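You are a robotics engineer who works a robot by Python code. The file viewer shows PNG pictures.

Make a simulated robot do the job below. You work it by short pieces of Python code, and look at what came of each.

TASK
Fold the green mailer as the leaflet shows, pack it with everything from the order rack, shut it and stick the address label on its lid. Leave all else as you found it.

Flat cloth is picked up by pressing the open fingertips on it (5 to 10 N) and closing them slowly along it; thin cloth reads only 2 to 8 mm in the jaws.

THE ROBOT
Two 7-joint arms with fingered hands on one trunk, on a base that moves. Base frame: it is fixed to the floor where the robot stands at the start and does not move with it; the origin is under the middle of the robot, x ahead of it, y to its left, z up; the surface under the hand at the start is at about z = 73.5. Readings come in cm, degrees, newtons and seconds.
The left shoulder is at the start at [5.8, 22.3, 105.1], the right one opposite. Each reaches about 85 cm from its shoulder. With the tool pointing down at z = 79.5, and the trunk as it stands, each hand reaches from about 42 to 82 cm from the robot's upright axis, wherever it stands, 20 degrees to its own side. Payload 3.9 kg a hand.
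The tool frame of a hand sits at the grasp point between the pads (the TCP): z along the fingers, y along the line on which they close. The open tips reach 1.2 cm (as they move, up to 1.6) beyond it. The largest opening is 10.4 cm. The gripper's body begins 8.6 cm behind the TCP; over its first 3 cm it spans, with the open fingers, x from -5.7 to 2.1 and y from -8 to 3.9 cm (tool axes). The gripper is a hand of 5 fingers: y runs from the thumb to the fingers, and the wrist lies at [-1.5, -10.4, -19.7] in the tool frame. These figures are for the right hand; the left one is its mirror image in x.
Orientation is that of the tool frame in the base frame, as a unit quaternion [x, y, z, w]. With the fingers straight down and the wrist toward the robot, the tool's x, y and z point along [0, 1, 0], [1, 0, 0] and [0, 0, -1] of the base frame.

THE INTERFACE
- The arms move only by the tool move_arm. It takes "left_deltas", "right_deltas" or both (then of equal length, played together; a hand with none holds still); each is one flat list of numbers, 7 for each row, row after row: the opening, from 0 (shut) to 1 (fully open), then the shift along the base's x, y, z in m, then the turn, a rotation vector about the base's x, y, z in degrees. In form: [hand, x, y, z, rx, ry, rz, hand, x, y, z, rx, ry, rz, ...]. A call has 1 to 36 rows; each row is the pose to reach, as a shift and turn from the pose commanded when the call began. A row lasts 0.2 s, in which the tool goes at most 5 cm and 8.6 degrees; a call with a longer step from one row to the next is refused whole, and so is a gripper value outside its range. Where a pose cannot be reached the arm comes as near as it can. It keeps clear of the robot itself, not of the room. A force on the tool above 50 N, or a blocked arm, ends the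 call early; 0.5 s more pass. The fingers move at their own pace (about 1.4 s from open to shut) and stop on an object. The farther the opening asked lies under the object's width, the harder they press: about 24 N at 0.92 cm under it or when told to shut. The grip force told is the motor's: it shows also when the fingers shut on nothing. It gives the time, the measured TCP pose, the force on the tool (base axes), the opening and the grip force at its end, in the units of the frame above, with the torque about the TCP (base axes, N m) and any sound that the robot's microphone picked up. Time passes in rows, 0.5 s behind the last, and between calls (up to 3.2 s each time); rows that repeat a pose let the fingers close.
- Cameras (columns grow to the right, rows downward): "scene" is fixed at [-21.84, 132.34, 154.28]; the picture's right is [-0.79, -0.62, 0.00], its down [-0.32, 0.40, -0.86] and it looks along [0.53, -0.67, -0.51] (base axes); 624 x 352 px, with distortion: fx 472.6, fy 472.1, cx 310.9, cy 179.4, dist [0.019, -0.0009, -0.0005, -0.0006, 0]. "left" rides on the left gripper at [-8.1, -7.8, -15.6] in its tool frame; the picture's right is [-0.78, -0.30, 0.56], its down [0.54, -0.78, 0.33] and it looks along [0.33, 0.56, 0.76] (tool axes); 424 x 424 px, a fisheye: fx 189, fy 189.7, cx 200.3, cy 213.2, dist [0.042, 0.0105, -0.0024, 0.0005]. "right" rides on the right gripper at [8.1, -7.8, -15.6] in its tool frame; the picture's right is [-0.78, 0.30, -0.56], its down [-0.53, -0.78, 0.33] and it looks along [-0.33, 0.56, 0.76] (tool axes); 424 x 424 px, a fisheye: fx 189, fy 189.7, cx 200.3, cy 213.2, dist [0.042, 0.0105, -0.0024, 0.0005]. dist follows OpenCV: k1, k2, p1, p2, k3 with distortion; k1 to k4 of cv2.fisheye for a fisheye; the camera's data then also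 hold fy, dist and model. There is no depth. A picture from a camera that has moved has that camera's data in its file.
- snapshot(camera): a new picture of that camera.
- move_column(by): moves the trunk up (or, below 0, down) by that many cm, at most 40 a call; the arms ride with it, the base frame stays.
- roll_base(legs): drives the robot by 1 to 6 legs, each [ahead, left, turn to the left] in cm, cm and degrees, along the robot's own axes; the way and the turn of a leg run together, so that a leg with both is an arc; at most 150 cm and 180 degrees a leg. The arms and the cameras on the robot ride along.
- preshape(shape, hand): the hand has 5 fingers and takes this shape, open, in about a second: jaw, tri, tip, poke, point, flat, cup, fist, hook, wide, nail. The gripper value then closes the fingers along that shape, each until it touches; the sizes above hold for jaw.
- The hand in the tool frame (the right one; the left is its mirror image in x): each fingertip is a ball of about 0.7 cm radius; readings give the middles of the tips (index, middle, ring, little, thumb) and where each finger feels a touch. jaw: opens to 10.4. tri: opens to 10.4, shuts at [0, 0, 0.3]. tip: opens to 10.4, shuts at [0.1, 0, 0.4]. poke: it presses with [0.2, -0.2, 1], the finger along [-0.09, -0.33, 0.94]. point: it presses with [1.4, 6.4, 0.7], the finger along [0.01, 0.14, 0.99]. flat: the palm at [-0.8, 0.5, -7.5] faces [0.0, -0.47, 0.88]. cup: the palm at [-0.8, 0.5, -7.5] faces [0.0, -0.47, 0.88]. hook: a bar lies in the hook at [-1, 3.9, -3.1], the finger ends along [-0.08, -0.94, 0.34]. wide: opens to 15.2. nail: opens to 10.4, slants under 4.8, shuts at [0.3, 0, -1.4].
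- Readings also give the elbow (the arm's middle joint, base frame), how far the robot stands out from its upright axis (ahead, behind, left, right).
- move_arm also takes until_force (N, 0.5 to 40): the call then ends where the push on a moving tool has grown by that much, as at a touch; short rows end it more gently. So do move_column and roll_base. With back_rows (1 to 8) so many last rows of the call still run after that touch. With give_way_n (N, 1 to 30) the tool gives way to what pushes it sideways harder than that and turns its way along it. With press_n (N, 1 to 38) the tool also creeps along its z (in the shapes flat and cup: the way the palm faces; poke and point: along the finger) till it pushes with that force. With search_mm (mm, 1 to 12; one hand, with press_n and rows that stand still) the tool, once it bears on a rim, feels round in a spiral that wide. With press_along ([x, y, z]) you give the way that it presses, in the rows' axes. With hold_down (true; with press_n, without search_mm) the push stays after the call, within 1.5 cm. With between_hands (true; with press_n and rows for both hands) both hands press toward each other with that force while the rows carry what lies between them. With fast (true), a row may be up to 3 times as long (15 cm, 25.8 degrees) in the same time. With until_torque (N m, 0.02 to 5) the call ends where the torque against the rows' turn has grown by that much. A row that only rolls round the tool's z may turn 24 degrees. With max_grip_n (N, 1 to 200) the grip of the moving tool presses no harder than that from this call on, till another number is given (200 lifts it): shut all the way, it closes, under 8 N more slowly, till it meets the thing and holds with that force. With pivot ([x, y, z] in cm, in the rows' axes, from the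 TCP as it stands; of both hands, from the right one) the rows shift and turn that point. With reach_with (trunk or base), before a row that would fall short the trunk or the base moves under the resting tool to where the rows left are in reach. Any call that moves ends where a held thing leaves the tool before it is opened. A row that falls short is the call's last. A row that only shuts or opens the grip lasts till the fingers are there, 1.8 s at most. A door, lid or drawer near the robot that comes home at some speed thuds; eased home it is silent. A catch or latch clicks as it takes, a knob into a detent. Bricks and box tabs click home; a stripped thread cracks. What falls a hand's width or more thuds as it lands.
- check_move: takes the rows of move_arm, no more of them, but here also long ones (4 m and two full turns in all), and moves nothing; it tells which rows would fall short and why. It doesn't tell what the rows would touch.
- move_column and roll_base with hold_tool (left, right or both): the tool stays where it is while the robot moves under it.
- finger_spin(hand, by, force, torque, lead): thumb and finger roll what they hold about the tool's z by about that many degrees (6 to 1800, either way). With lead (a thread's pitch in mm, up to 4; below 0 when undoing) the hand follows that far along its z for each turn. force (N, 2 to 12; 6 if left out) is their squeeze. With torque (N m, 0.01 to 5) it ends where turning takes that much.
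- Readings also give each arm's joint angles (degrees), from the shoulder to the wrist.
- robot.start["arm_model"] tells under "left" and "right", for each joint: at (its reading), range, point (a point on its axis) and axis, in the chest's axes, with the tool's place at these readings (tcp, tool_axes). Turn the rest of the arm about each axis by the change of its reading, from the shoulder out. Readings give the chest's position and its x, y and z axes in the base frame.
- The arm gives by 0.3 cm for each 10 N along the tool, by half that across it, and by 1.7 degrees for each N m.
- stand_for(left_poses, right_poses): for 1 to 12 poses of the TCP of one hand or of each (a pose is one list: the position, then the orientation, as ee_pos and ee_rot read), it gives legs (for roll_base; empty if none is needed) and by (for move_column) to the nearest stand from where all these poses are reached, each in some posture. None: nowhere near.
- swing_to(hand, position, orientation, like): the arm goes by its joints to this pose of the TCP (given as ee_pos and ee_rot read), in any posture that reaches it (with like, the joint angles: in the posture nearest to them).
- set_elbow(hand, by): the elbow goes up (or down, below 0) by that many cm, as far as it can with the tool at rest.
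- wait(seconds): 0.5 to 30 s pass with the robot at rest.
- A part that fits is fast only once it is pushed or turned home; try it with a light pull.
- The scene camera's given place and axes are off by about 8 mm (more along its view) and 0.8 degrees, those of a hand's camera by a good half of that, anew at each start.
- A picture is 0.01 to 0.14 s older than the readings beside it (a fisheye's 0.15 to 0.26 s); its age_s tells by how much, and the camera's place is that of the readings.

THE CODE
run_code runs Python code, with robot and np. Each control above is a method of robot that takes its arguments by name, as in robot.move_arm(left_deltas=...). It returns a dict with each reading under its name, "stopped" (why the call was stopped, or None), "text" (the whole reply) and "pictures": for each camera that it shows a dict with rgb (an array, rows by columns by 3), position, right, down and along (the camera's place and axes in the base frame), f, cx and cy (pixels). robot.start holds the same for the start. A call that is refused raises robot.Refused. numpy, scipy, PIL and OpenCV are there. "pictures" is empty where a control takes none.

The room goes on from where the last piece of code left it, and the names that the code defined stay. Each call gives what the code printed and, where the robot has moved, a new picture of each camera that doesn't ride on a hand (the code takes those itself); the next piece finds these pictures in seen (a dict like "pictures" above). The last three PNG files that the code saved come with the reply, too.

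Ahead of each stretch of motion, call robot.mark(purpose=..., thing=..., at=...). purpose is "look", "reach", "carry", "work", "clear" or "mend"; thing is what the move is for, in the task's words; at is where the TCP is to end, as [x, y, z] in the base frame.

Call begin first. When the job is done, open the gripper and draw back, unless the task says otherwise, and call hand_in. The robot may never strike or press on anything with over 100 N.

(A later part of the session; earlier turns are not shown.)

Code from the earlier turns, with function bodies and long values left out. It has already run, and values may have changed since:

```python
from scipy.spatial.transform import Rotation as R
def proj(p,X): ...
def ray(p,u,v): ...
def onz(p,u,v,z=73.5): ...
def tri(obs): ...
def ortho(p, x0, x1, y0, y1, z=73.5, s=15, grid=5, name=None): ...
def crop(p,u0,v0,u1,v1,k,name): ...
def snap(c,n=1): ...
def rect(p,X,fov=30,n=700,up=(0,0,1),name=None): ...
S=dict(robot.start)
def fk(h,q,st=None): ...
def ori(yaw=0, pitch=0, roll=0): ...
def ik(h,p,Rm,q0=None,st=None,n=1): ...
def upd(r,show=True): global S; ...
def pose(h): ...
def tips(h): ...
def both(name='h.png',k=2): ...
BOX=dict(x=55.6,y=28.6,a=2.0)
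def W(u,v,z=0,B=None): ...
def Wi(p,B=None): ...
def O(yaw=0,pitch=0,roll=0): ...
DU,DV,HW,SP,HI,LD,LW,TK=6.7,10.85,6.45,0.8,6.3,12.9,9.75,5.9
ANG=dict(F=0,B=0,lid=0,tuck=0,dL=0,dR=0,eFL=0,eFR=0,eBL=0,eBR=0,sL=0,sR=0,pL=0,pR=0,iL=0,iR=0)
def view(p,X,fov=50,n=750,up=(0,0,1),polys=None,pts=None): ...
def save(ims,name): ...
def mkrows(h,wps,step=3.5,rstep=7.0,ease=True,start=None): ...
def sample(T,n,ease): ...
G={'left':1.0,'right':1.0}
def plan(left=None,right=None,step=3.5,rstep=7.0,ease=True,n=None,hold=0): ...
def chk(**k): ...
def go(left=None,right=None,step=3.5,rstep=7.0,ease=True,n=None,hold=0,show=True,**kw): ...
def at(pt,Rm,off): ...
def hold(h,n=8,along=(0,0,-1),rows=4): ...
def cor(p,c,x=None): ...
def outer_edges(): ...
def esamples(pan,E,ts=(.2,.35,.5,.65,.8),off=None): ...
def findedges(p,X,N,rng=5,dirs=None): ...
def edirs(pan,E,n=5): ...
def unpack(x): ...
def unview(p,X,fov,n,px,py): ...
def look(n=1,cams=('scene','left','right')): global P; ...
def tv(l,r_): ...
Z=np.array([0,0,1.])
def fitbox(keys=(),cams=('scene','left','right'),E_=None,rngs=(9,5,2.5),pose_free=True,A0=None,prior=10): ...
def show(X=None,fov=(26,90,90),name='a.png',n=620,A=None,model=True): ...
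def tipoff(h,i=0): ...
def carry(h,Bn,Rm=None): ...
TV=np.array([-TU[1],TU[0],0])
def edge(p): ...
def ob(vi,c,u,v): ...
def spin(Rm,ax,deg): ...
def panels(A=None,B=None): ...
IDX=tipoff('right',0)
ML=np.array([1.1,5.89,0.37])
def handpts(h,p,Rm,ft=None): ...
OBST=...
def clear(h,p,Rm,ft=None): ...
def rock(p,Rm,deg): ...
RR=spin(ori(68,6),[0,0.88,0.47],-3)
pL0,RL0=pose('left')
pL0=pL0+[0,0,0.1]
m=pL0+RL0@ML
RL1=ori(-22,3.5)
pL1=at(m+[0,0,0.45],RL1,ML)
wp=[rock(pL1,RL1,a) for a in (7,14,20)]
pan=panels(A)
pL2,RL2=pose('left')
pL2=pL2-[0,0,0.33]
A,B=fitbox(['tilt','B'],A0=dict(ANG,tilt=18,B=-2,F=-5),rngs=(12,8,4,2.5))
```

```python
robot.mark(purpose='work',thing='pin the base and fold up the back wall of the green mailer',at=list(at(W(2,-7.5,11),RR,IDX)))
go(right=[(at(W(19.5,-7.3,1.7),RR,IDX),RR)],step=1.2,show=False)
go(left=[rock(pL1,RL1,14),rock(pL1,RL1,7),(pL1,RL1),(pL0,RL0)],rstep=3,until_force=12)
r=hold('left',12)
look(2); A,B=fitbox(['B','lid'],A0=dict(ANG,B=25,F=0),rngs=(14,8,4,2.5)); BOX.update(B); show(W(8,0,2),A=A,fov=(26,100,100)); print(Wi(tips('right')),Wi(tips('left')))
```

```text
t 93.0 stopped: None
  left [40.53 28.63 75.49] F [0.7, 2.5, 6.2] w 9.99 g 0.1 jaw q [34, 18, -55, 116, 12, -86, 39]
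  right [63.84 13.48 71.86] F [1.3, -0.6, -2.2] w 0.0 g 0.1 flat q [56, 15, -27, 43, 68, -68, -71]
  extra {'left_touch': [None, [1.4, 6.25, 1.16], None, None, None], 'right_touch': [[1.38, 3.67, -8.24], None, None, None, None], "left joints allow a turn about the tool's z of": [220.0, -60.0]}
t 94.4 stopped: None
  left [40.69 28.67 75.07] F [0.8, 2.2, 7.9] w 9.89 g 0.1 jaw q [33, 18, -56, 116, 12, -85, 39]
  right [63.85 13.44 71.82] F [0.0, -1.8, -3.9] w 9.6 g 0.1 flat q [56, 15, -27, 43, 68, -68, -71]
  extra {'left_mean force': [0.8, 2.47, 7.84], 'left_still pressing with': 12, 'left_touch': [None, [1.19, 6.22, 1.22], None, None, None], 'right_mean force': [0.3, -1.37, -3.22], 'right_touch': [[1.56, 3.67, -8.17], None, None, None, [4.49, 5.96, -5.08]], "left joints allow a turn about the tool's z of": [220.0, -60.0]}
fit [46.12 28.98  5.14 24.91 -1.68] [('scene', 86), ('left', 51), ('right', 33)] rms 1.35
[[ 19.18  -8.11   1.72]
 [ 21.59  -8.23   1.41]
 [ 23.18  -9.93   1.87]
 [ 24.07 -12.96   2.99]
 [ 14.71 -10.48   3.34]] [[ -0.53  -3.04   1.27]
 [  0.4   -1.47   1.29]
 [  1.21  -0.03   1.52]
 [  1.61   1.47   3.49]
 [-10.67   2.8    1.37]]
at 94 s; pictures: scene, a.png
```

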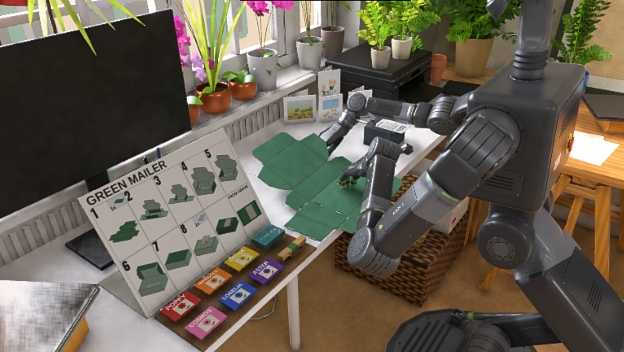

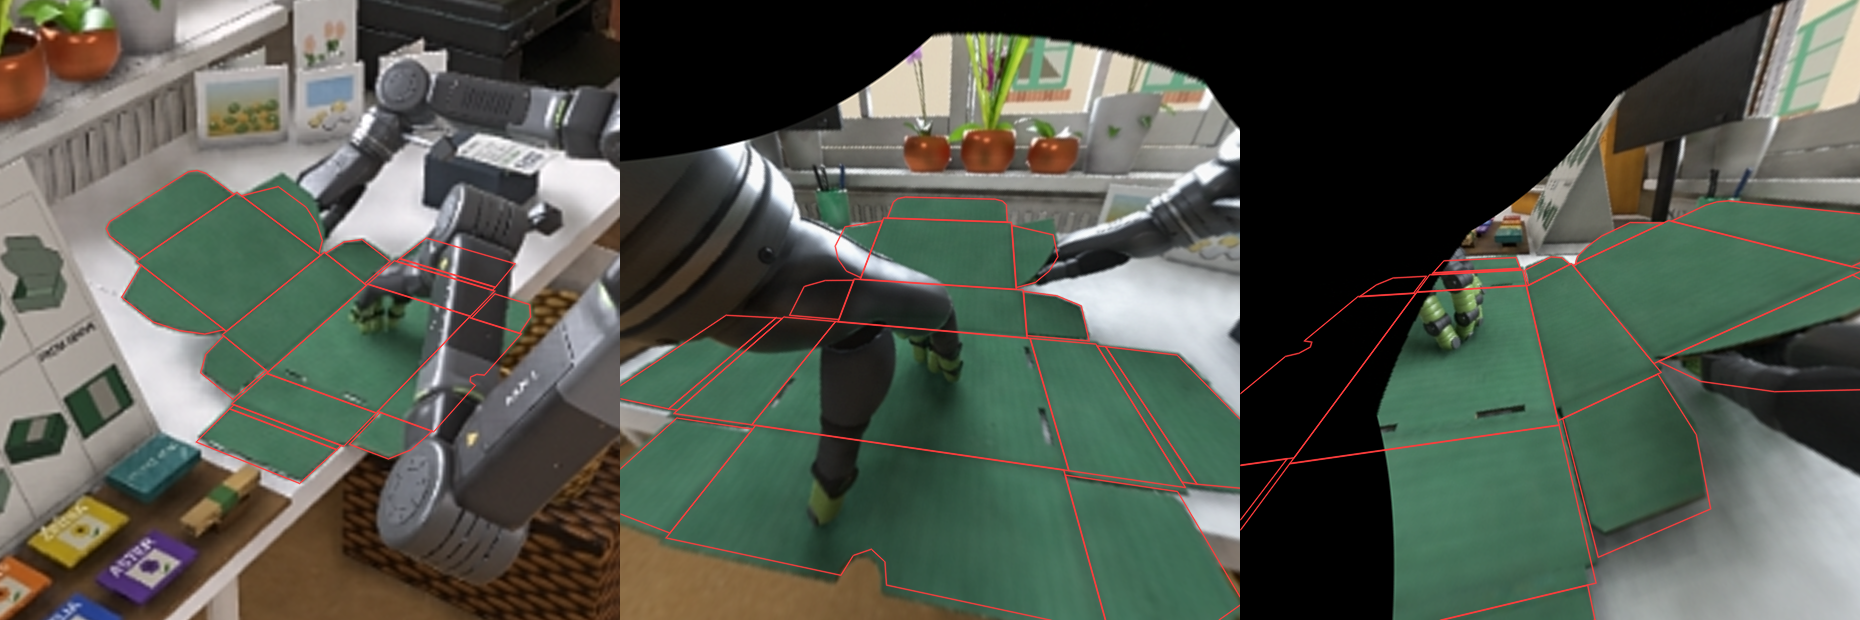

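```python
r=hold('left',18,rows=3)
THB=tipoff('right',4)
def arcB(th,r_,v,off=0.95): t=np.radians(th); return W(DU+r_*np.cos(t)+off*np.sin(t),v,0.15+r_*np.sin(t)-off*np.cos(t))
def RB(y): return spin(ori(y,6),[0,0.88,0.47],-3)
wp=[(at(arcB(th,r_,v),RB(y),THB),RB(y)) for th,r_,v,y in ((36,8.9,-10,70),(47,9.2,-9.3,73),(58,9.5,-8.7,76),(70,9.7,-8.3,79))]
print([clear('right',*w) for w in wp]); chk(right=wp)
go(right=wp,step=1.0,until_force=10,hold=2)
look(2); A,B=fitbox(['B','lid'],A0=dict(ANG,B=66,F=0,dR=25),rngs=(14,8,4,2.5)); BOX.update(B); show(W(6,0,4),A=A,fov=(26,100,100)); print(Wi(tips('right')),Wi(tips('left')))
```

```text
t 95.5 stopped: None
  left [40.67 28.58 74.72] F [-0.8, 4.3, 15.3] w 9.97 g 0.1 jaw q [33, 19, -56, 115, 11, -83, 39]
  right [63.81 13.33 71.78] F [-0.9, -3.1, -3.4] w 0.0 g 0.0 flat q [56, 15, -27, 43, 68, -68, -71]
  extra {'left_mean force': [0.25, 3.17, 12.61], 'left_still pressing with': 18, 'left_touch': [None, [0.87, 6.07, 1.14], None, None, [-0.01, -6.01, 0.79]], 'right_mean force': [0.39, -2.17, -4.07], 'right_touch': [[1.5, 3.52, -8.41], None, None, None, [4.54, 5.83, -5.27]], "left joints allow a turn about the tool's z of": [220.0, -60.0]}
[{'table': (1.9, 'm1')}, {'table': (3.5, 'm1')}, {'table': (5.0, 'm1')}, {}]
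3 rows: every row is in reach
right fingertips at the last pose, as now bent (base frame): [[61.3, 25.4, 81.0], [63.6, 26.0, 80.7], [65.7, 24.7, 81.1], [67.5, 22.1, 82.2], [57.7, 21.8, 82.7]]
t 99.3 stopped: None
  left [40.62 28.63 74.72] F [-2.1, 3.3, 18.1] w 10.29 g 0.0 jaw q [32, 19, -56, 115, 10, -83, 39]
  right [60.93 16.15 77.5 ] F [1.8, 1.5, 0.0] w 9.6 g 0.0 flat q [57, 17, -30, 54, 72, -78, -68]
  extra {'left_mean force': [-1.71, 3.83, 17.56], 'left_still pressing with': 18, 'left_touch': [None, [1.05, 6.23, 1.07], None, None, [-0.03, -5.88, 0.88]], 'right_mean force': [1.93, 0.08, -0.45], 'right_touch': [None, None, None, None, [4.48, 3.8, -6.11]], "right joints allow a turn about the tool's z of": [190.0, -30.0]}
fit [46.02 29.05  5.86 70.25  5.  ] [('scene', 95), ('left', 63), ('right', 53)] rms 1.12
[[14.82 -5.1   7.53]
 [17.23 -4.76  7.15]
 [19.1  -6.16  7.57]
 [20.53 -8.99  8.64]
 [10.87 -8.34  9.21]] [[ -0.54  -3.15   1.03]
 [  0.41  -1.65   0.99]
 [  1.23  -0.16   1.28]
 [  1.61   1.37   3.24]
 [-10.65   2.79   0.88]]
at 99 s; pictures: scene, a.png
```

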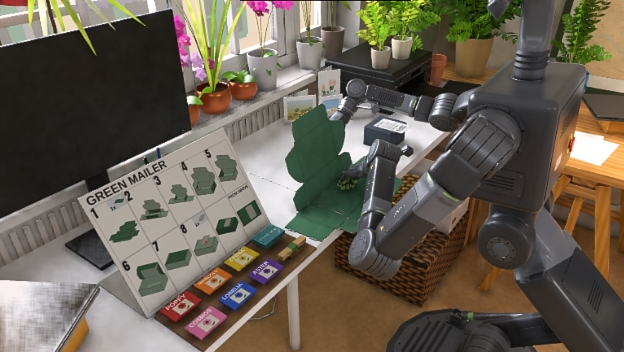

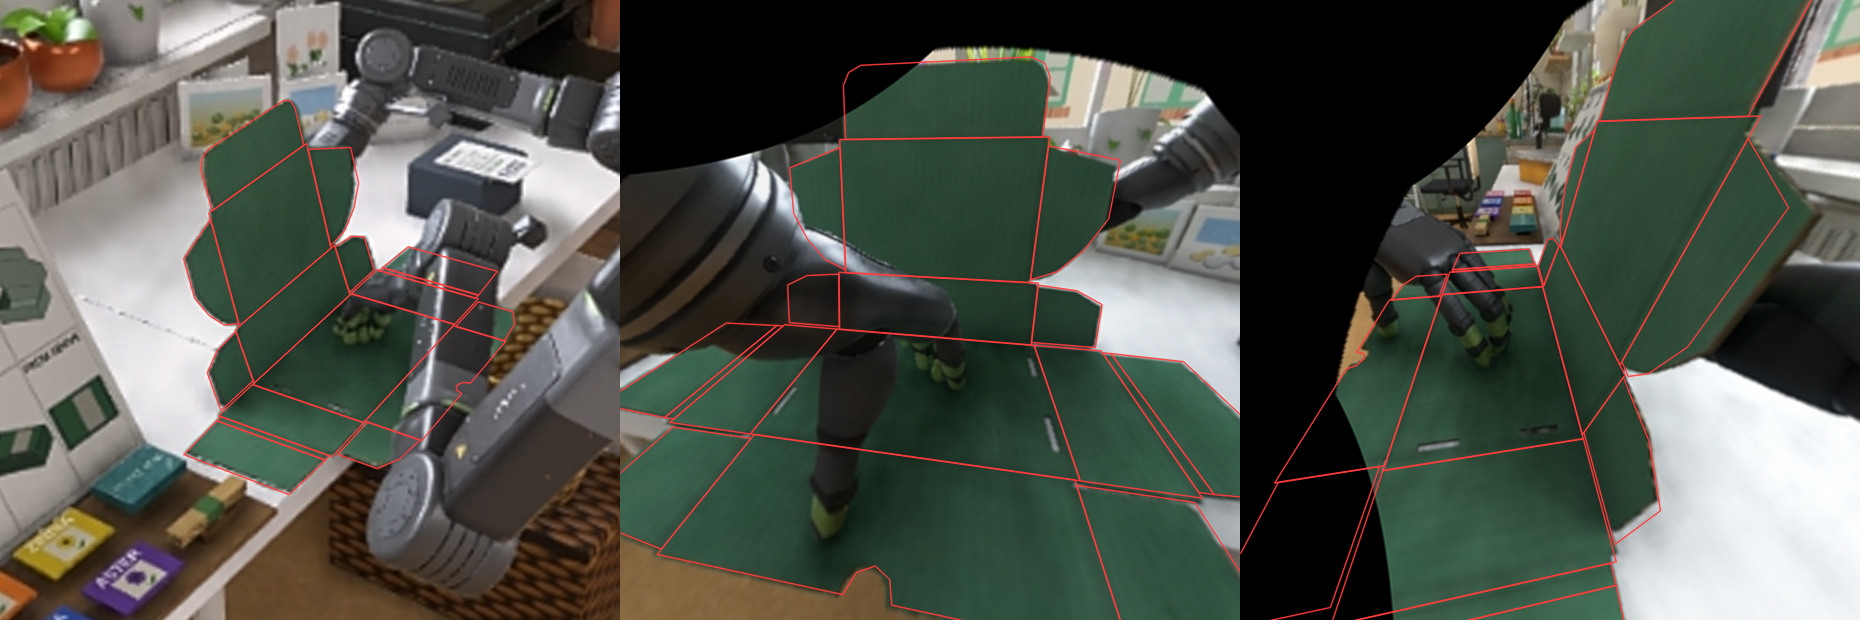

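```python
wp=[(at(arcB(th,9.7,-8.0),RB(y),THB),RB(y)) for th,y in ((82,80),(94,80),(106,80),(118,80))]
go(right=wp,step=1.0,until_force=8,hold=2)
look(2); A,B=fitbox(['B','lid'],A0=dict(ANG,B=116,F=0,dR=15,lid=4),rngs=(14,8,4,2.5),pose_free=False); show(W(4,0,6),A=A,fov=(26,100,100),name='b.png')
go(right=[(at(arcB(th,9.7,-8.0),RB(80),THB),RB(80)) for th in (100,85,68)],step=1.8,hold=1)
look(2); A,B=fitbox(['B','lid'],A0=dict(ANG,B=88,F=0,dR=5,lid=2),rngs=(16,12,8,4,2.5),pose_free=False); show(W(4,0,6),A=A,fov=(26,100,100))
```

```text
t 103.3 stopped: None
  left [40.62 28.61 74.71] F [-0.4, 3.2, 16.9] w 9.81 g 0.1 jaw q [32, 19, -56, 115, 11, -83, 39]
  right [53.18 15.59 77.72] F [1.2, 0.3, 2.1] w 9.6 g 0.0 flat q [44, 25, -28, 80, 73, -80, -57]
  extra {'left_mean force': [-0.42, 3.42, 16.5], 'left_still pressing with': 18, 'left_touch': [None, [0.88, 6.15, 1.2], None, None, [-0.02, -5.9, 0.84]], 'right_mean force': [1.98, 0.95, 1.03], 'right_touch': [None, None, None, None, [4.64, 5.09, -4.32]], "right joints allow a turn about the tool's z of": [160.0, -120.0]}
fit [ 46.02  29.05   5.85 116.94   3.47] [('scene', 70), ('left', 56), ('right', 30)] rms 0.75
t 106.0 stopped: None
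  left [40.64 28.59 74.72] F [-0.5, 2.4, 18.0] w 9.37 g 0.1 jaw q [32, 19, -56, 115, 10, -83, 39]
  right [61.56 16.33 77.19] F [0.5, 0.5, -0.2] w 9.6 g 0.0 flat q [59, 16, -30, 50, 72, -78, -72]
  extra {'left_still pressing with': 18, 'left_touch': [None, [0.92, 6.22, 1.23], None, None, [-0.35, -6.16, 0.85]], "right joints allow a turn about the tool's z of": [190.0, -20.0]}
fit [46.02 29.05  5.85 75.76 -0.29] [('scene', 97), ('left', 62), ('right', 50)] rms 1.31
at 107 s; pictures: scene, b.png, a.png
```

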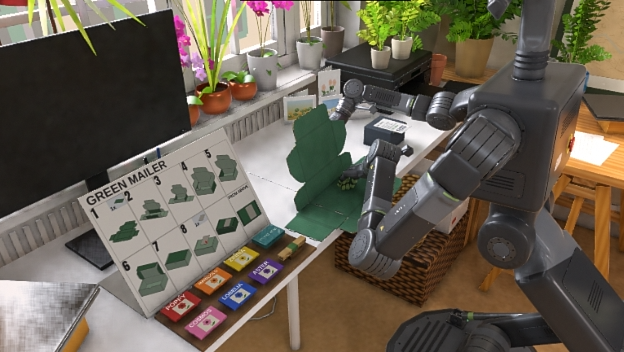

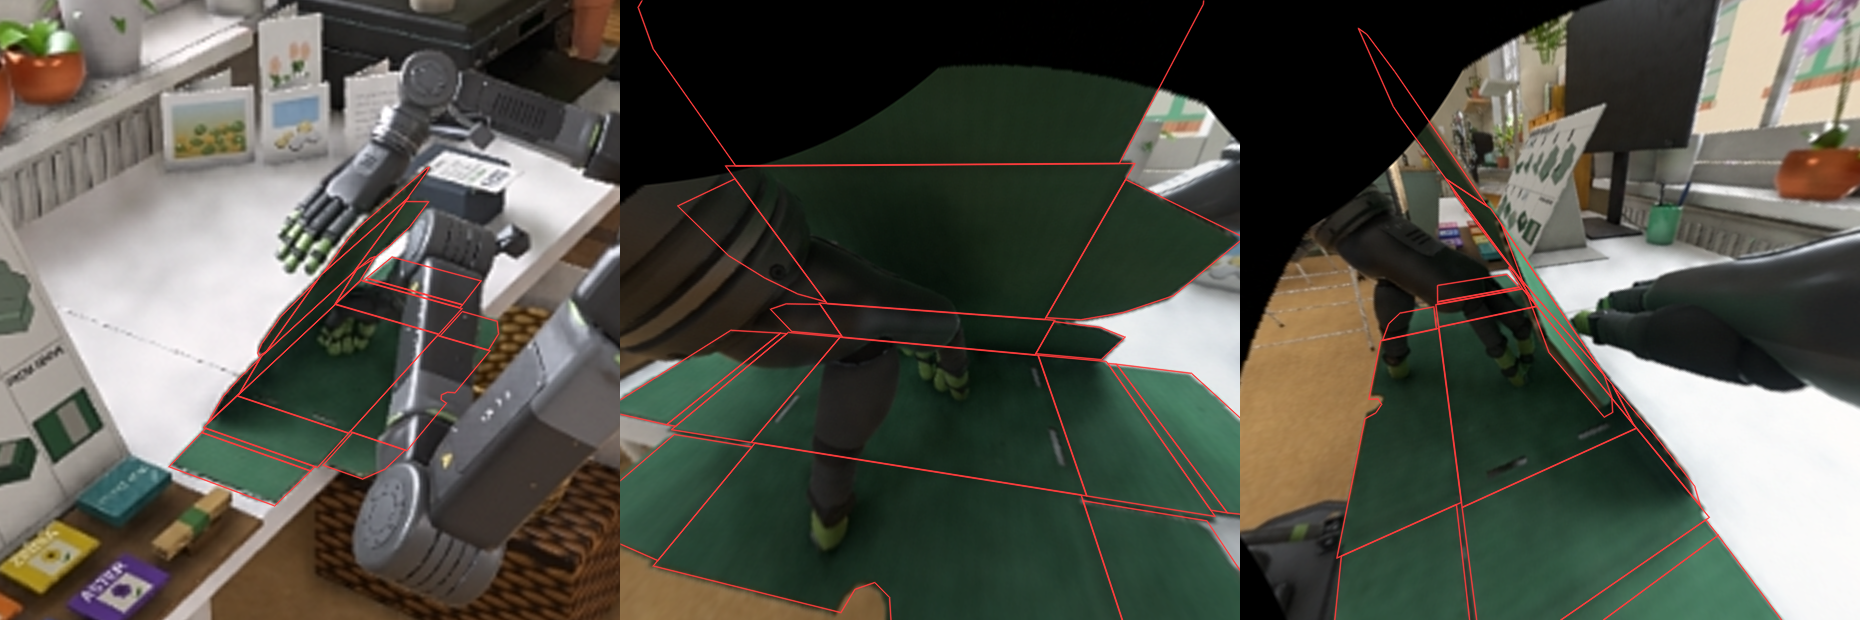

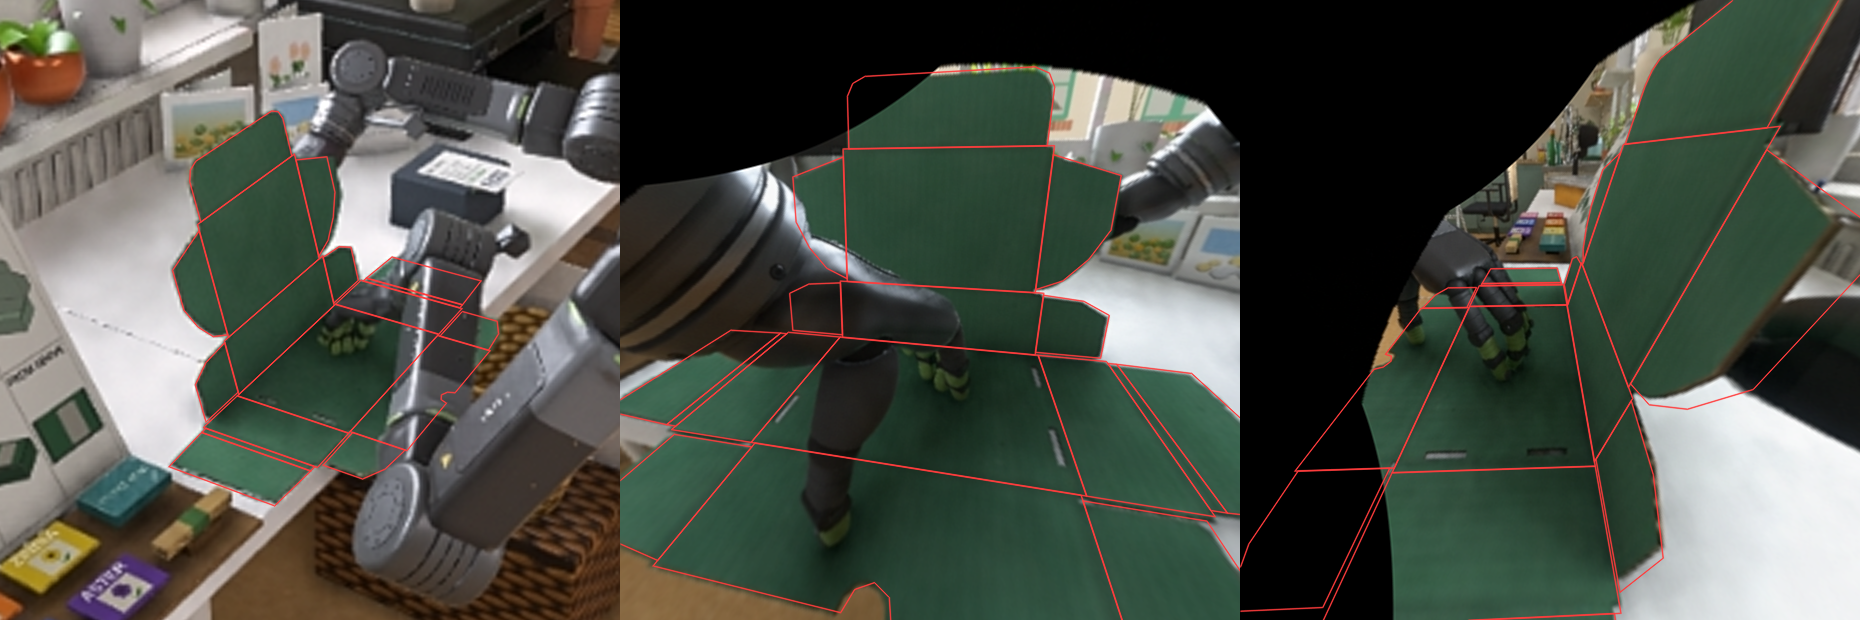

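```python
ANG.update(B=76,lid=0,dR=12,F=0)
RL=O(-24,12); pl=at(W(-3.7,-1,1.5),RL,ML)
print(Wi(np.array(S['left_fingertips'])@RL.T+pl))
X,r_,n=handpts('left',pl,RL); Y=Wi(X); t=np.radians(135); print('lid clearance',np.min(((Y[:,0]-DU)*-np.sin(t)+Y[:,2]*np.cos(t))-r_))
go(left=[(pose('left')[0]+[-0.5,0,1.0],None),(pl+[0.5,0,0.8],O(-24,3)),(pl,RL),(pl-[0,0,0.8],RL)],step=1.5,rstep=5,until_force=5,show=False)
hold('left',14,rows=3)
wp=[(at(arcB(th,9.7,-8.0),RB(80),THB),RB(80)) for th in (82,94,106,118,126,134)]
go(right=wp,step=1.5,until_force=7,hold=2)
look(2); A,B=fitbox(['B','lid'],A0=dict(ANG,B=132,lid=4),rngs=(14,8,4,2.5)); BOX.update(B); show(W(4,0,6),A=A,fov=(26,100,100),name='b.png')
```

```text
[[ -4.49  -2.61   1.52]
 [ -3.75  -1.01   1.43]
 [ -2.93   0.5    1.8 ]
 [ -2.95   2.18   3.66]
 [-14.49   2.58  -0.67]]
lid clearance 2.71219725675084
t 112.2 stopped: None
  left [38.25 28.54 74.61] F [-3.2, 0.3, 11.1] w 9.71 g 0.1 jaw q [29, 19, -57, 119, 6, -84, 42]
  right [61.52 16.11 77.07] F [-0.1, -0.2, -0.5] w 9.6 g 0.0 flat q [59, 16, -30, 50, 72, -78, -72]
  extra {'left_mean force': [-1.82, 0.86, 8.71], 'left_still pressing with': 14, 'left_touch': [None, [0.92, 6.23, 1.11], None, None, [-0.01, -6.0, 0.73]], 'right_mean force': [-0.09, 0.08, 0.03], "left joints allow a turn about the tool's z of": [230.0, -60.0]}
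t 117.7 stopped: None
  left [38.27 28.54 74.64] F [-2.0, 2.7, 13.3] w 9.46 g 0.1 jaw q [29, 19, -57, 119, 6, -84, 42]
  right [50.87 15.46 76.44] F [1.5, -0.2, 1.5] w 9.6 g 0.0 flat q [40, 27, -27, 86, 72, -79, -56]
  extra {'left_mean force': [-1.77, 1.97, 13.36], 'left_still pressing with': 14, 'left_touch': [None, [0.89, 6.21, 1.13], None, None, [-0.02, -5.91, 0.79]], 'right_mean force': [2.49, 0.58, 0.99], 'right_touch': [None, None, None, None, [4.65, 5.9, -3.95]], "right joints allow a turn about the tool's z of": [160.0, -130.0]}
fit [ 45.55  29.14   5.08 133.53  -0.29] [('scene', 21), ('left', 48), ('right', 30)] rms 1.14
at 119 s; pictures: scene, b.png
```

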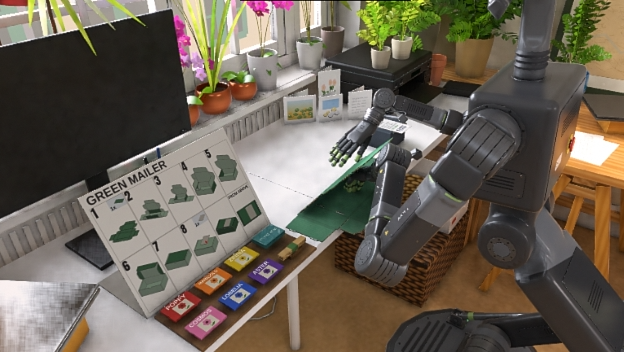

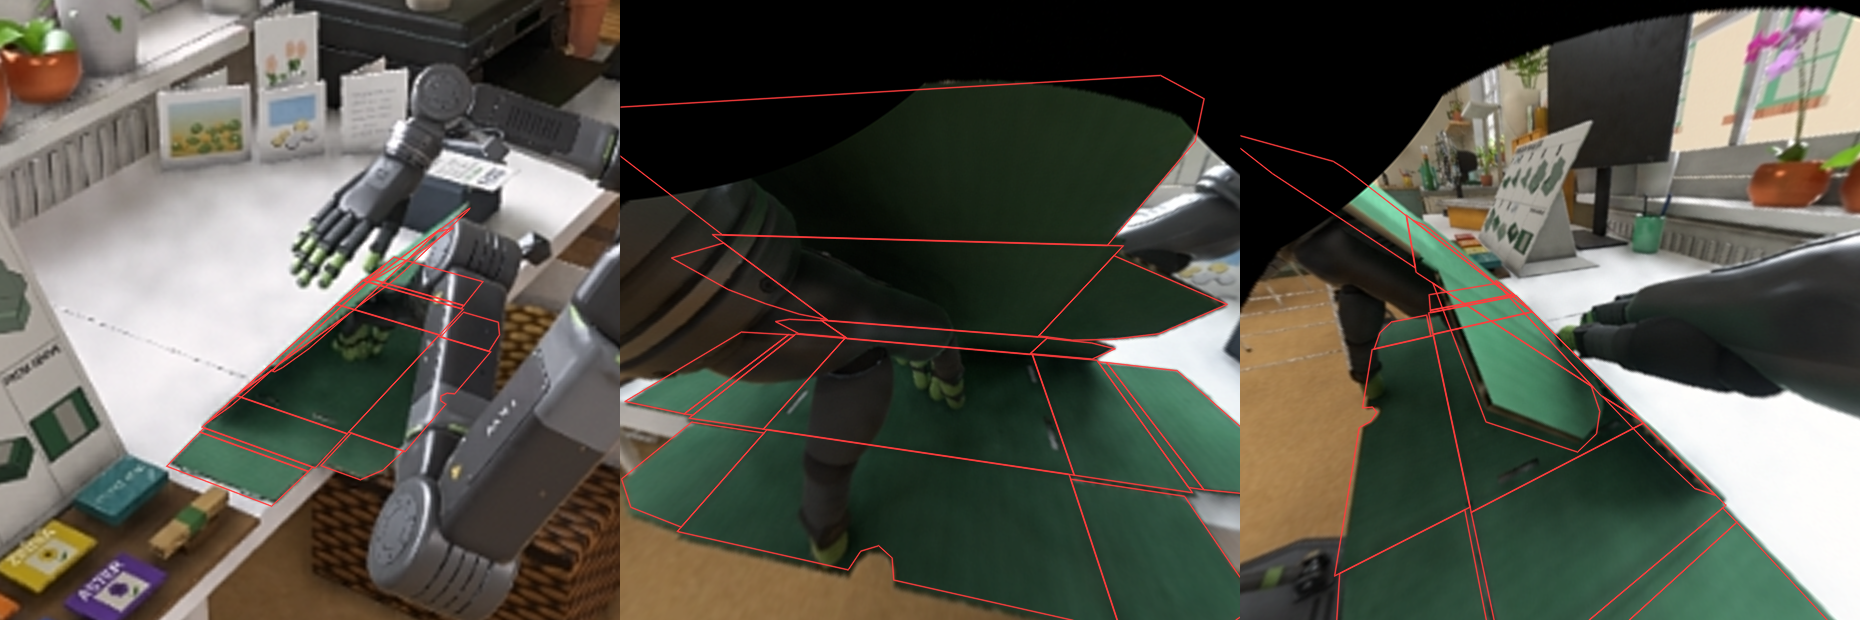

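```python
robot.mark(purpose='reach',thing='underside of the front wall',at=list(W(-20,-10,0)))
go(right=[(at(arcB(th,9.7,-8.0),RB(80),THB),RB(80)) for th in (115,100,86)]+[(at(W(9.5,-14,11),RB(78),THB),RB(78)),(at(W(7,-22,12),RB(72),THB),RB(72))],step=2.5)
look(2); A,B=fitbox(['B','lid'],A0=dict(ANG,B=90,lid=0),rngs=(14,8,4,2.5)); BOX.update(B); ANG.update(A); show(W(4,0,6),A=A,fov=(26,100,100))
```

```text
t 121.7 stopped: None
  left [38.25 28.48 74.71] F [-2.4, 2.2, 14.7] w 9.37 g 0.1 jaw q [29, 19, -57, 120, 6, -84, 42]
  right [57.07  1.49 80.33] F [0.4, -0.4, 0.4] w 9.6 g 0.0 flat q [48, 34, -20, 69, 78, -84, -66]
  extra {'left_still pressing with': 14, 'left_touch': [None, [0.91, 6.24, 1.28], None, None, [-0.21, -6.13, 0.81]], "right joints allow a turn about the tool's z of": [240.0, -70.0]}
fit [45.49 29.11  5.17 95.77  0.62] [('scene', 88), ('left', 56), ('right', 55)] rms 0.82
at 123 s; pictures: scene, a.png
```

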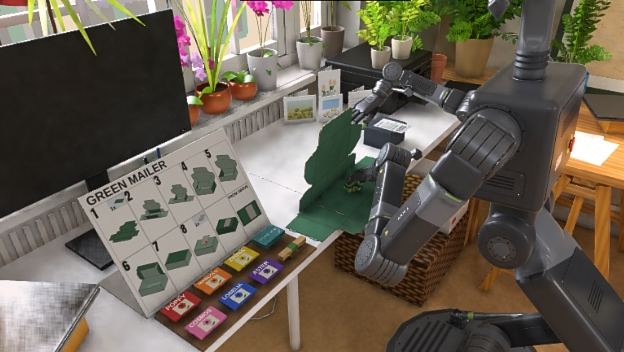

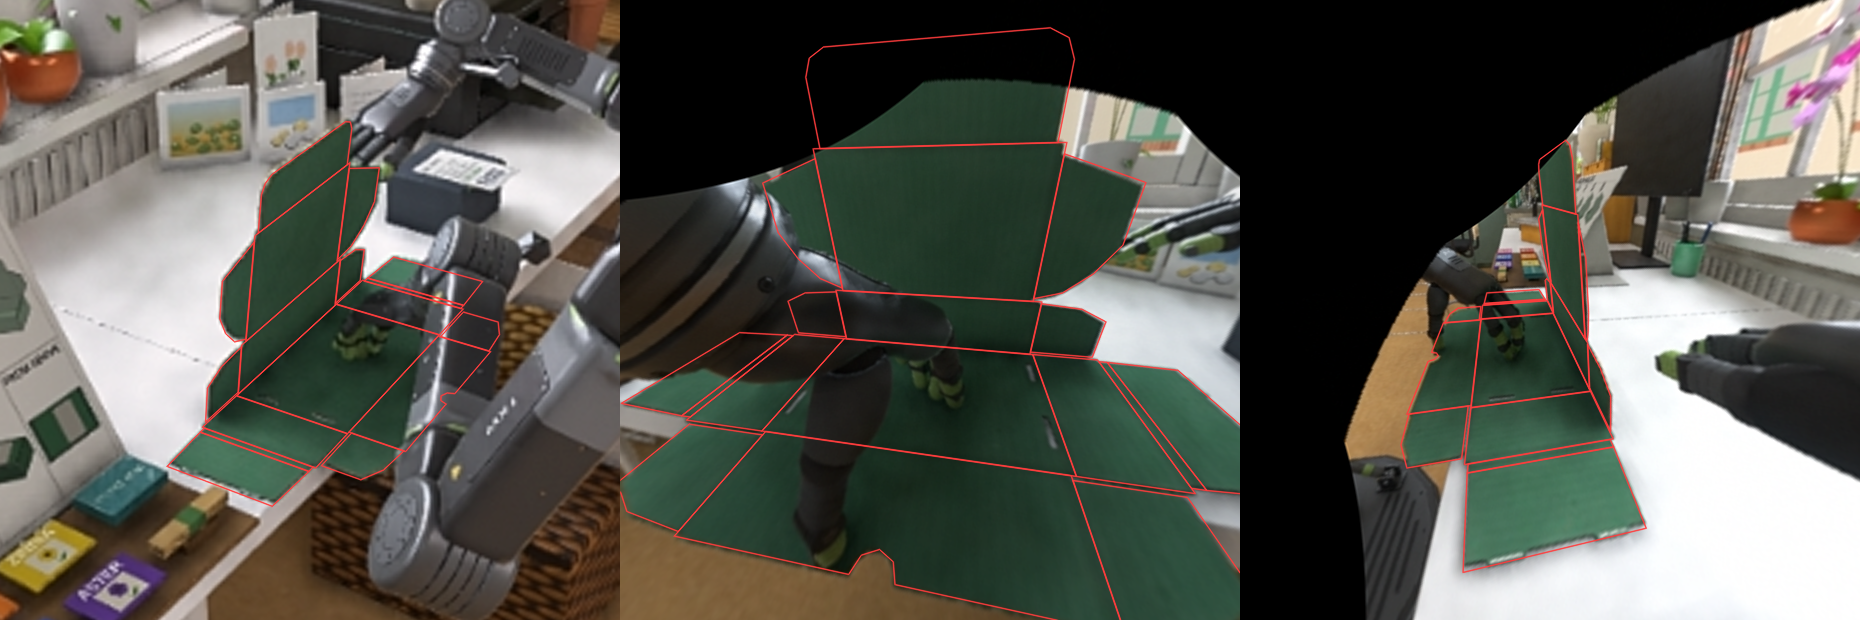

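```python
MR=tipoff('right',1); print(MR)
RL=O(-85,0.5); pl=W(0.1,2.5,1.9)
RF=O(26,5); pf=at(W(-15.2,-3.8,-1.3),RF,MR)
print(Wi(np.array(S['left_fingertips'])@RL.T+pl)); print(Wi(np.array(S['right_fingertips'])@RF.T+pf))
Lw=[(pose('left')[0]+[0,0,2.5],O(-28,4)),(W(-2,2.5,3.5),O(-60,1)),(pl,RL)]
Rw=[(at(W(-4,-20,9),O(55,5),MR),O(55,5)),(at(W(-14,-9,4),O(32,5),MR),O(32,5)),(at(W(-16,-4.5,0.8),RF,MR),RF),(pf,RF)]
chk(left=Lw,right=Rw)
print([clear('right',*w) for w in Rw],ik('right',pf,RF))
```

```text
[-1.06 10.53 -1.96]
[[ 0.02 -3.47  1.64]
 [ 1.69 -3.26  1.57]
 [ 3.4  -3.28  1.85]
 [ 4.89 -2.83  3.82]
 [-0.4   8.13  1.77]]
[[-17.06  -2.25  -0.8 ]
 [-15.2   -3.8   -1.3 ]
 [-14.98  -6.14  -0.95]
 [-16.09  -9.12   0.09]
 [-21.98  -1.46   1.08]]
15 rows: right hand would fall short: row 11, 12, 13, 14 (row 11: joint 4 at its end (1 is at the shoulder); short by 1.8 cm and 2.0 degrees; another posture of the arm reaches the last pose; with reach_with the robot looks for a place from which the rows are in reach)
left fingertips at the last pose, as now bent (base frame): [[45.7, 25.7, 74.2], [47.4, 26.0, 74.1], [49.1, 26.2, 74.4], [50.5, 26.7, 76.4], [44.2, 37.2, 74.5]]
right fingertips at the last pose, as now bent (base frame): [[28.7, 25.4, 72.7], [30.7, 24.2, 72.3], [31.1, 21.7, 72.6], [30.4, 18.7, 73.6], [23.7, 25.9, 74.6]]
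[{}, {}, {}, {}] (array([-41.25, -11.16, -11.13, 138.9 ,   7.78, -58.16, -36.69]), 0.0022302934089006537)
at 125 s; pictures: scene
```

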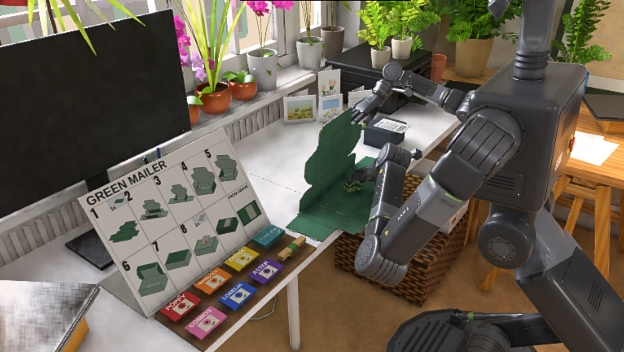

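```python
RF=O(35,21); pf=at(W(-15.6,-4.0,-1.4),RF,MR)
print(Wi(np.array(S['right_fingertips'])@RF.T+pf))
Rw=[(at(W(-3,-20,8),O(60,10),MR),O(60,10)),(at(W(-14,-12,3.5),O(45,20),MR),O(45,20)),(at(W(-16.4,-6,1.0),O(38,21),MR),O(38,21)),(pf,RF)]
chk(left=Lw,right=Rw)
print([clear('right',*w) for w in Rw],ik('right',pf,RF))
def arcF(th,r_,v,off=0.95): t=np.radians(th); return W(-DU-r_*np.cos(t)-off*np.sin(t)-0.5,v,0.15+r_*np.sin(t)-off*np.cos(t))
for th in (0,45,90,128): print(ik('right',at(arcF(th,5.2,-4),RF,MR),RF,[-20,10,-20,120,0,-40,0]))
```

```text
[[-17.76  -2.81  -1.2 ]
 [-15.6   -4.    -1.4 ]
 [-15.07  -6.31  -1.29]
 [-15.86  -9.54  -0.93]
 [-23.04  -3.01  -0.51]]
15 rows: every row is in reach
left fingertips at the last pose, as now bent (base frame): [[45.7, 25.7, 74.2], [47.4, 26.0, 74.1], [49.1, 26.2, 74.4], [50.5, 26.7, 76.4], [44.3, 37.2, 74.5]]
right fingertips at the last pose, as now bent (base frame): [[28.1, 24.8, 72.3], [30.3, 23.9, 72.2], [31.0, 21.5, 72.2], [30.6, 18.3, 72.6], [22.8, 24.2, 73.0]]
[{'dispenser': (5.0, 'l0.5'), 'label': (4.8, 'l0.25')}, {'table': (5.5, 'r1')}, {}, {}] (array([-41.15,  -0.43,  -2.53, 127.72,  47.63, -41.38, -63.13]), 0.0015774284028726594)
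(array([-26.73,  31.58, -25.36, 127.01,  11.75, -26.65,  -1.78]), 0.0005101546173348459)
(array([-25.95,  31.23, -23.06, 133.97,  14.01, -34.63,  -2.39]), 0.0004730827312017406)
(array([-18.58,  29.55, -22.1 , 134.66,  18.69, -42.31,  -3.36]), 0.0004986849482094964)
(array([-11.86,  28.05, -22.62, 129.81,  22.14, -43.9 ,  -4.73]), 0.0005601589842454774)
at 127 s; pictures: scene
```

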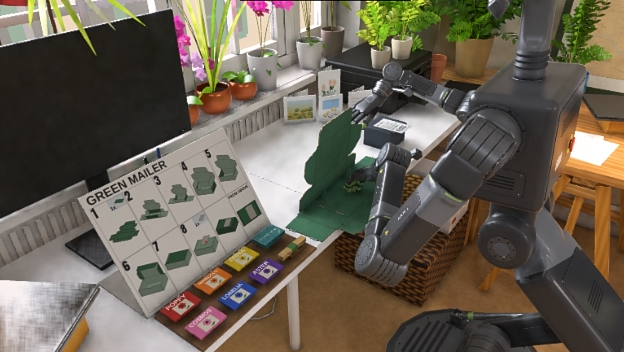

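```python
go(left=Lw,right=Rw,show=False)
go(left=[(pl-[0,0,1.0],RL)],step=0.3,ease=False,until_force=5,show=False)
r=upd(robot.move_arm(left_deltas=[G['left'],0,0,0,0,0,0]*4,press_n=16,press_along=[0,0,-1]))
look(2); A,B=fitbox(['B','F'],rngs=(10,6,4,2.5)); BOX.update(B); ANG.update(A); show(W(-3,0,3),A=A,fov=(26,100,100)); print(Wi(tips('right')),Wi(tips('left')))
```

```text
t 135.1 stopped: None
  left [45.39 31.55 74.8 ] F [-1.8, 2.8, 16.6] w 10.33 g 0.1 jaw q [49, 26, -56, 91, 71, -66, -35]
  right [22.62 18.72 66.6 ] F [-0.7, 0.7, -1.3] w 9.6 g 0.1 flat q [-40, 12, -10, 128, 40, -33, -48]
  extra {'left_mean force': [-0.38, 1.29, 11.87], 'left_touch': [None, [0.89, 6.3, 1.12], None, None, [0.01, -6.07, 0.8]], 'right_mean force': [0.01, -0.03, 0.48], "left joints allow a turn about the tool's z of": [140.0, -130.0]}
fit [45.55 28.96  4.85 94.19 -1.22] [('scene', 92), ('left', 74), ('right', 31)] rms 0.93
[[-17.84  -2.64  -1.1 ]
 [-15.67  -3.81  -1.3 ]
 [-15.12  -6.11  -1.19]
 [-15.88  -9.35  -0.82]
 [-23.12  -2.89  -0.42]] [[ 0.02 -3.38  1.12]
 [ 1.79 -3.22  1.15]
 [ 3.4  -3.16  1.35]
 [ 4.88 -2.68  3.32]
 [-0.48  8.58  1.07]]
at 135 s; pictures: scene, a.png
```

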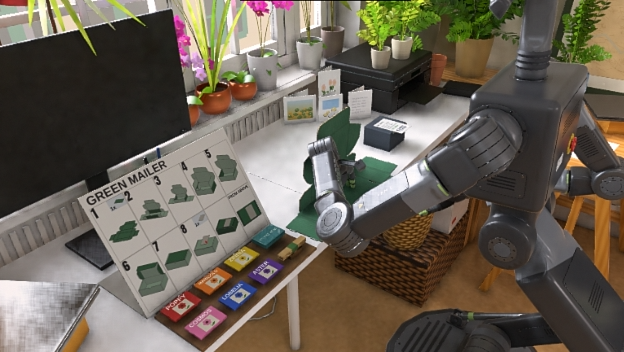

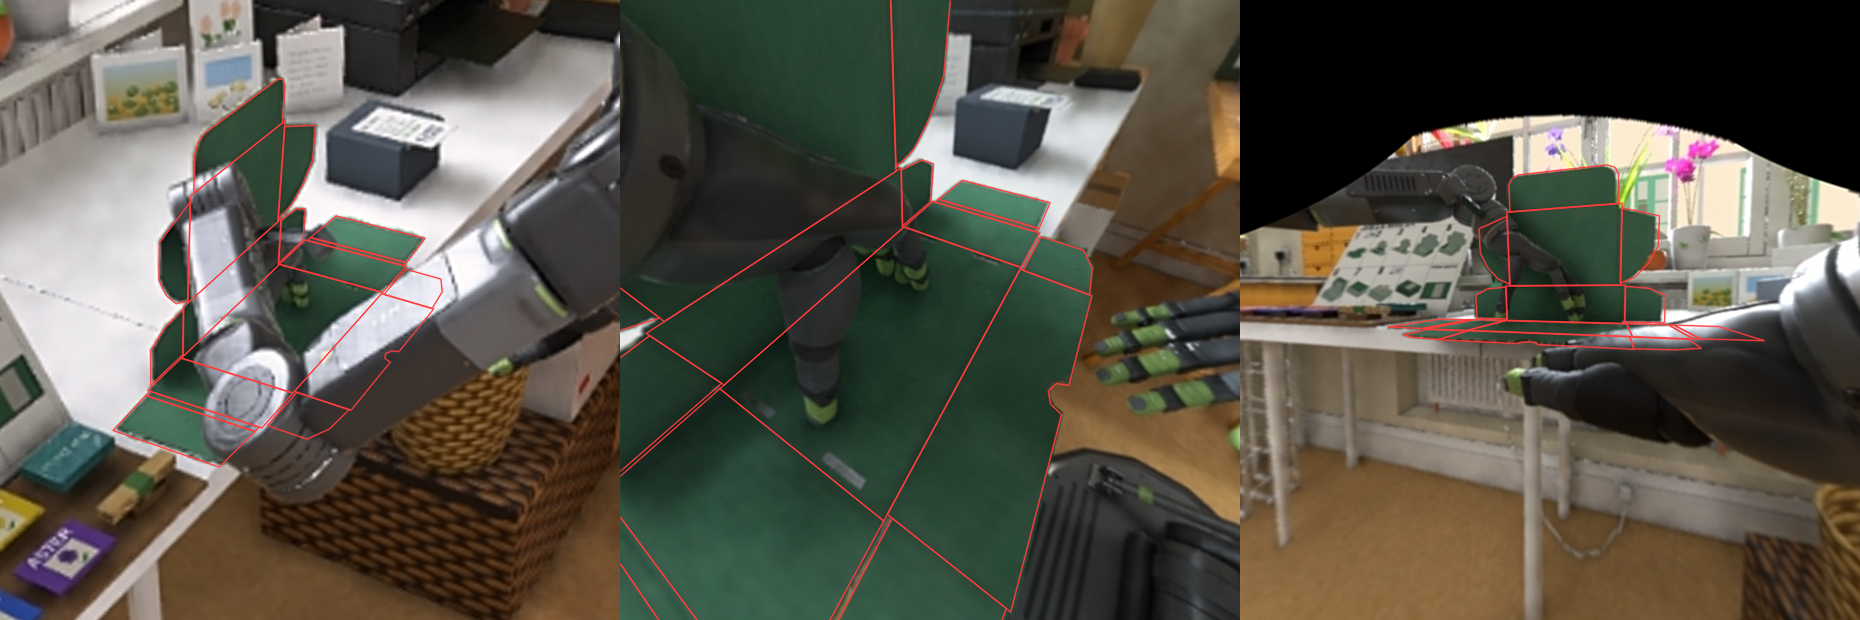

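```python
RG=tipoff('right',2)
def arcF(th,r_,v,off=0.9): t=np.radians(th); return W(-DU-r_*np.cos(t)-off*np.sin(t),v,0.15+r_*np.sin(t)-off*np.cos(t))
robot.mark(purpose='work',thing='fold up the front wall of the green mailer',at=list(at(arcF(130,5.1,-6),RF,RG)))
wp=[(at(W(-11.3,-6,-1.1),RF,RG),RF)]+[(at(arcF(th,r_,-6),RF,RG),RF) for th,r_ in ((10,4.7),(25,4.8),(40,4.9),(55,5.0),(70,5.1),(85,5.1),(100,5.1),(115,5.1),(130,5.1))]
go(right=wp,step=0.9,until_force=14,hold=2)
look(2); A,B=fitbox(['B','F'],A0=dict(ANG,F=126),rngs=(10,6,4,2.5)); BOX.update(B); show(W(-3,0,3),A=A,fov=(26,100,100)); print(Wi(tips('right')),Wi(tips('left')))
```

```text
t 142.3 stopped: None
  left [45.47 31.41 74.78] F [3.4, -2.6, 15.5] w 9.57 g 0.0 jaw q [49, 26, -55, 92, 70, -66, -35]
  right [33.49 19.96 72.81] F [-5.3, -1.9, -1.6] w 9.6 g 0.2 flat q [-17, 12, -12, 130, 30, -51, -27]
  extra {'left_mean force': [2.38, -0.89, 15.58], 'left_touch': [None, [0.78, 6.27, 1.22], None, None, [-0.06, -5.86, 0.89]], 'right_mean force': [-4.73, -0.56, -1.51], 'right_touch': [None, None, [-3.74, 10.5, -2.32], None, None], "right joints allow a turn about the tool's z of": [20.0, -290.0]}
fit [ 45.69  28.96   5.63  93.97 120.58] [('scene', 90), ('left', 75), ('right', 27)] rms 0.91
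[[ -7.08  -2.25   5.14]
 [ -4.93  -3.45   4.95]
 [ -4.39  -5.76   5.13]
 [ -5.24  -8.99   5.42]
 [-12.37  -2.4    5.8 ]] [[-0.05 -3.52  1.11]
 [ 1.56 -3.3   1.04]
 [ 3.32 -3.31  1.35]
 [ 4.8  -2.83  3.33]
 [-0.47  8.03  0.85]]
at 143 s; pictures: scene, a.png
```

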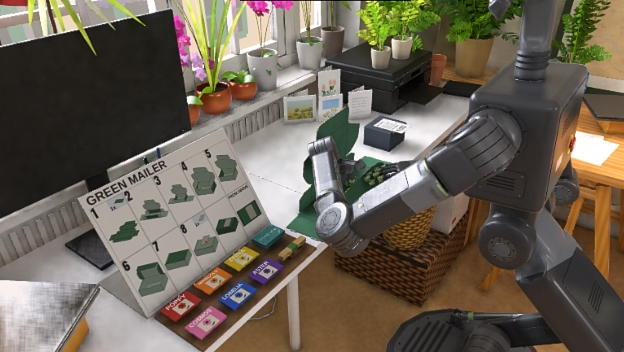

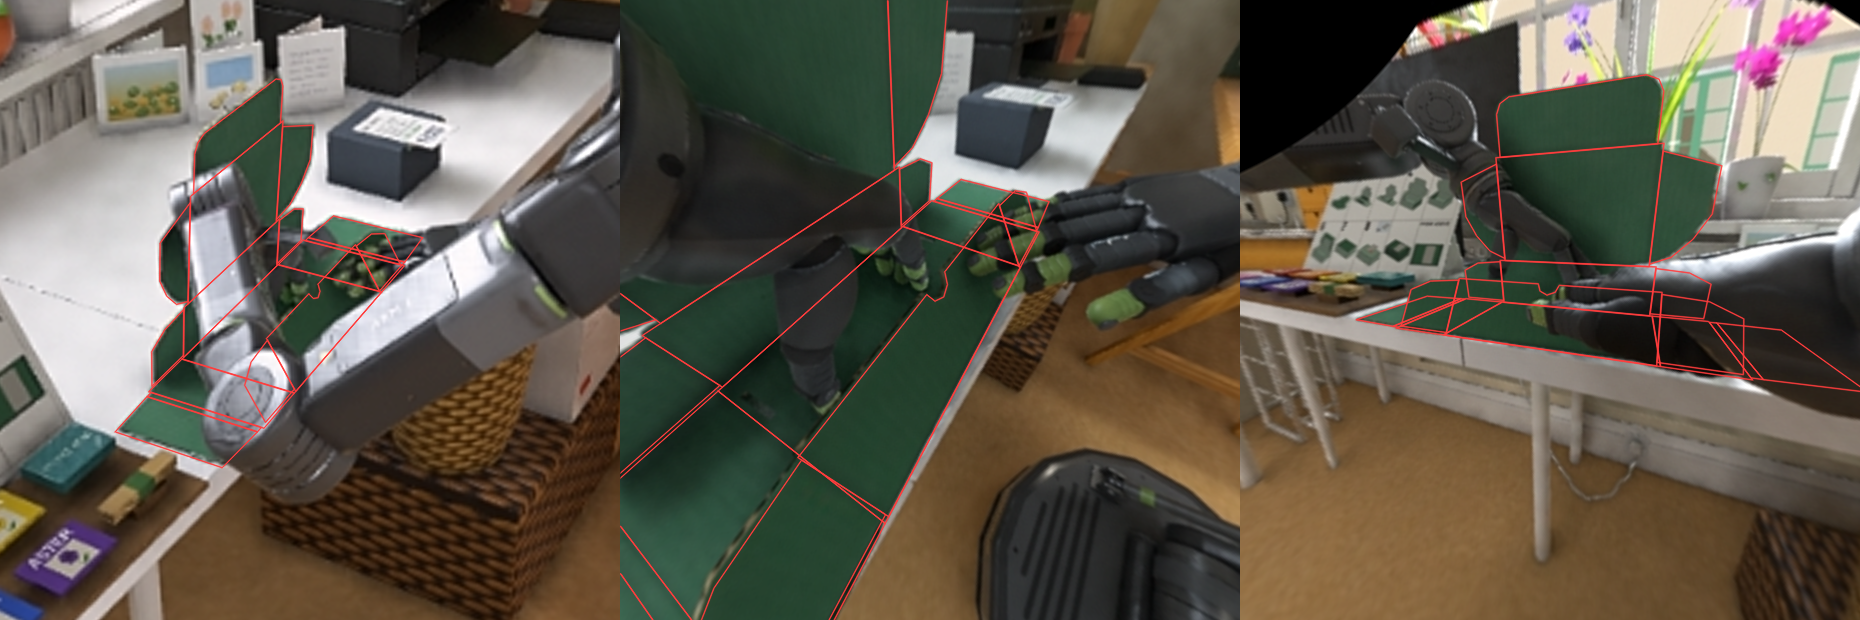

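```python
U=W(1,0)-W(0,0); V=W(0,1)-W(0,0)
p0=pose('right')[0]
go(right=[(p0+U*0.45-Z*0.6,RF)],n=2,hold=2,until_force=6)
look(1); A,B=fitbox(['F'],A0=dict(ANG,F=128),rngs=(6,4,2.5),pose_free=False); show(W(-3,0,3),A=A,fov=(26,100,100),name='b.png')
robot.mark(purpose='reach',thing='right front corner flap of the green mailer',at=list(W(-9,-15,5)))
go(right=[(p0-U*2+Z*0.5,RF),(p0-U*6+Z*1.5-V*2,RF)],step=2)
look(2); A,B=fitbox(['B','F'],A0=dict(ANG,F=88),rngs=(10,6,4,2.5)); BOX.update(B); ANG.update(A); show(W(-3,0,3),A=A,fov=(26,100,100))
```

```text
t 146.6 stopped: None
  left [45.5  31.37 74.77] F [2.4, -0.9, 14.5] w 9.39 g 0.0 jaw q [49, 26, -56, 92, 70, -66, -35]
  right [34.03 20.11 72.24] F [-3.5, 0.2, 1.6] w 9.6 g 0.0 flat q [-16, 12, -12, 128, 30, -51, -27]
  extra {'left_mean force': [2.46, -1.67, 14.81], 'left_touch': [None, [0.89, 6.22, 1.17], None, None, [-0.3, -6.19, 0.79]], 'right_mean force': [-3.21, 0.06, 0.6], 'right_touch': [None, None, [-3.83, 10.49, -2.53], None, None], "right joints allow a turn about the tool's z of": [20.0, -280.0]}
fit [ 45.69  28.98   5.63 125.41] [('scene', 86), ('left', 72), ('right', 34)] rms 0.84
t 149.2 stopped: None
  left [45.49 31.38 74.77] F [1.5, -1.4, 15.4] w 9.48 g 0.1 jaw q [49, 26, -56, 92, 70, -66, -35]
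  right [27.62 17.28 73.95] F [0.5, 0.0, 0.9] w 9.6 g 0.1 flat q [-30, 18, -8, 139, 33, -48, -26]
  extra {'left_touch': [None, [0.81, 6.18, 1.1], None, None, [-0.32, -5.85, 0.93]], "right joints allow a turn about the tool's z of": [20.0, -290.0]}
fit [45.65 29.    5.68 94.01 97.25] [('scene', 95), ('left', 79), ('right', 24)] rms 0.79
at 150 s; pictures: scene, b.png, a.png
```

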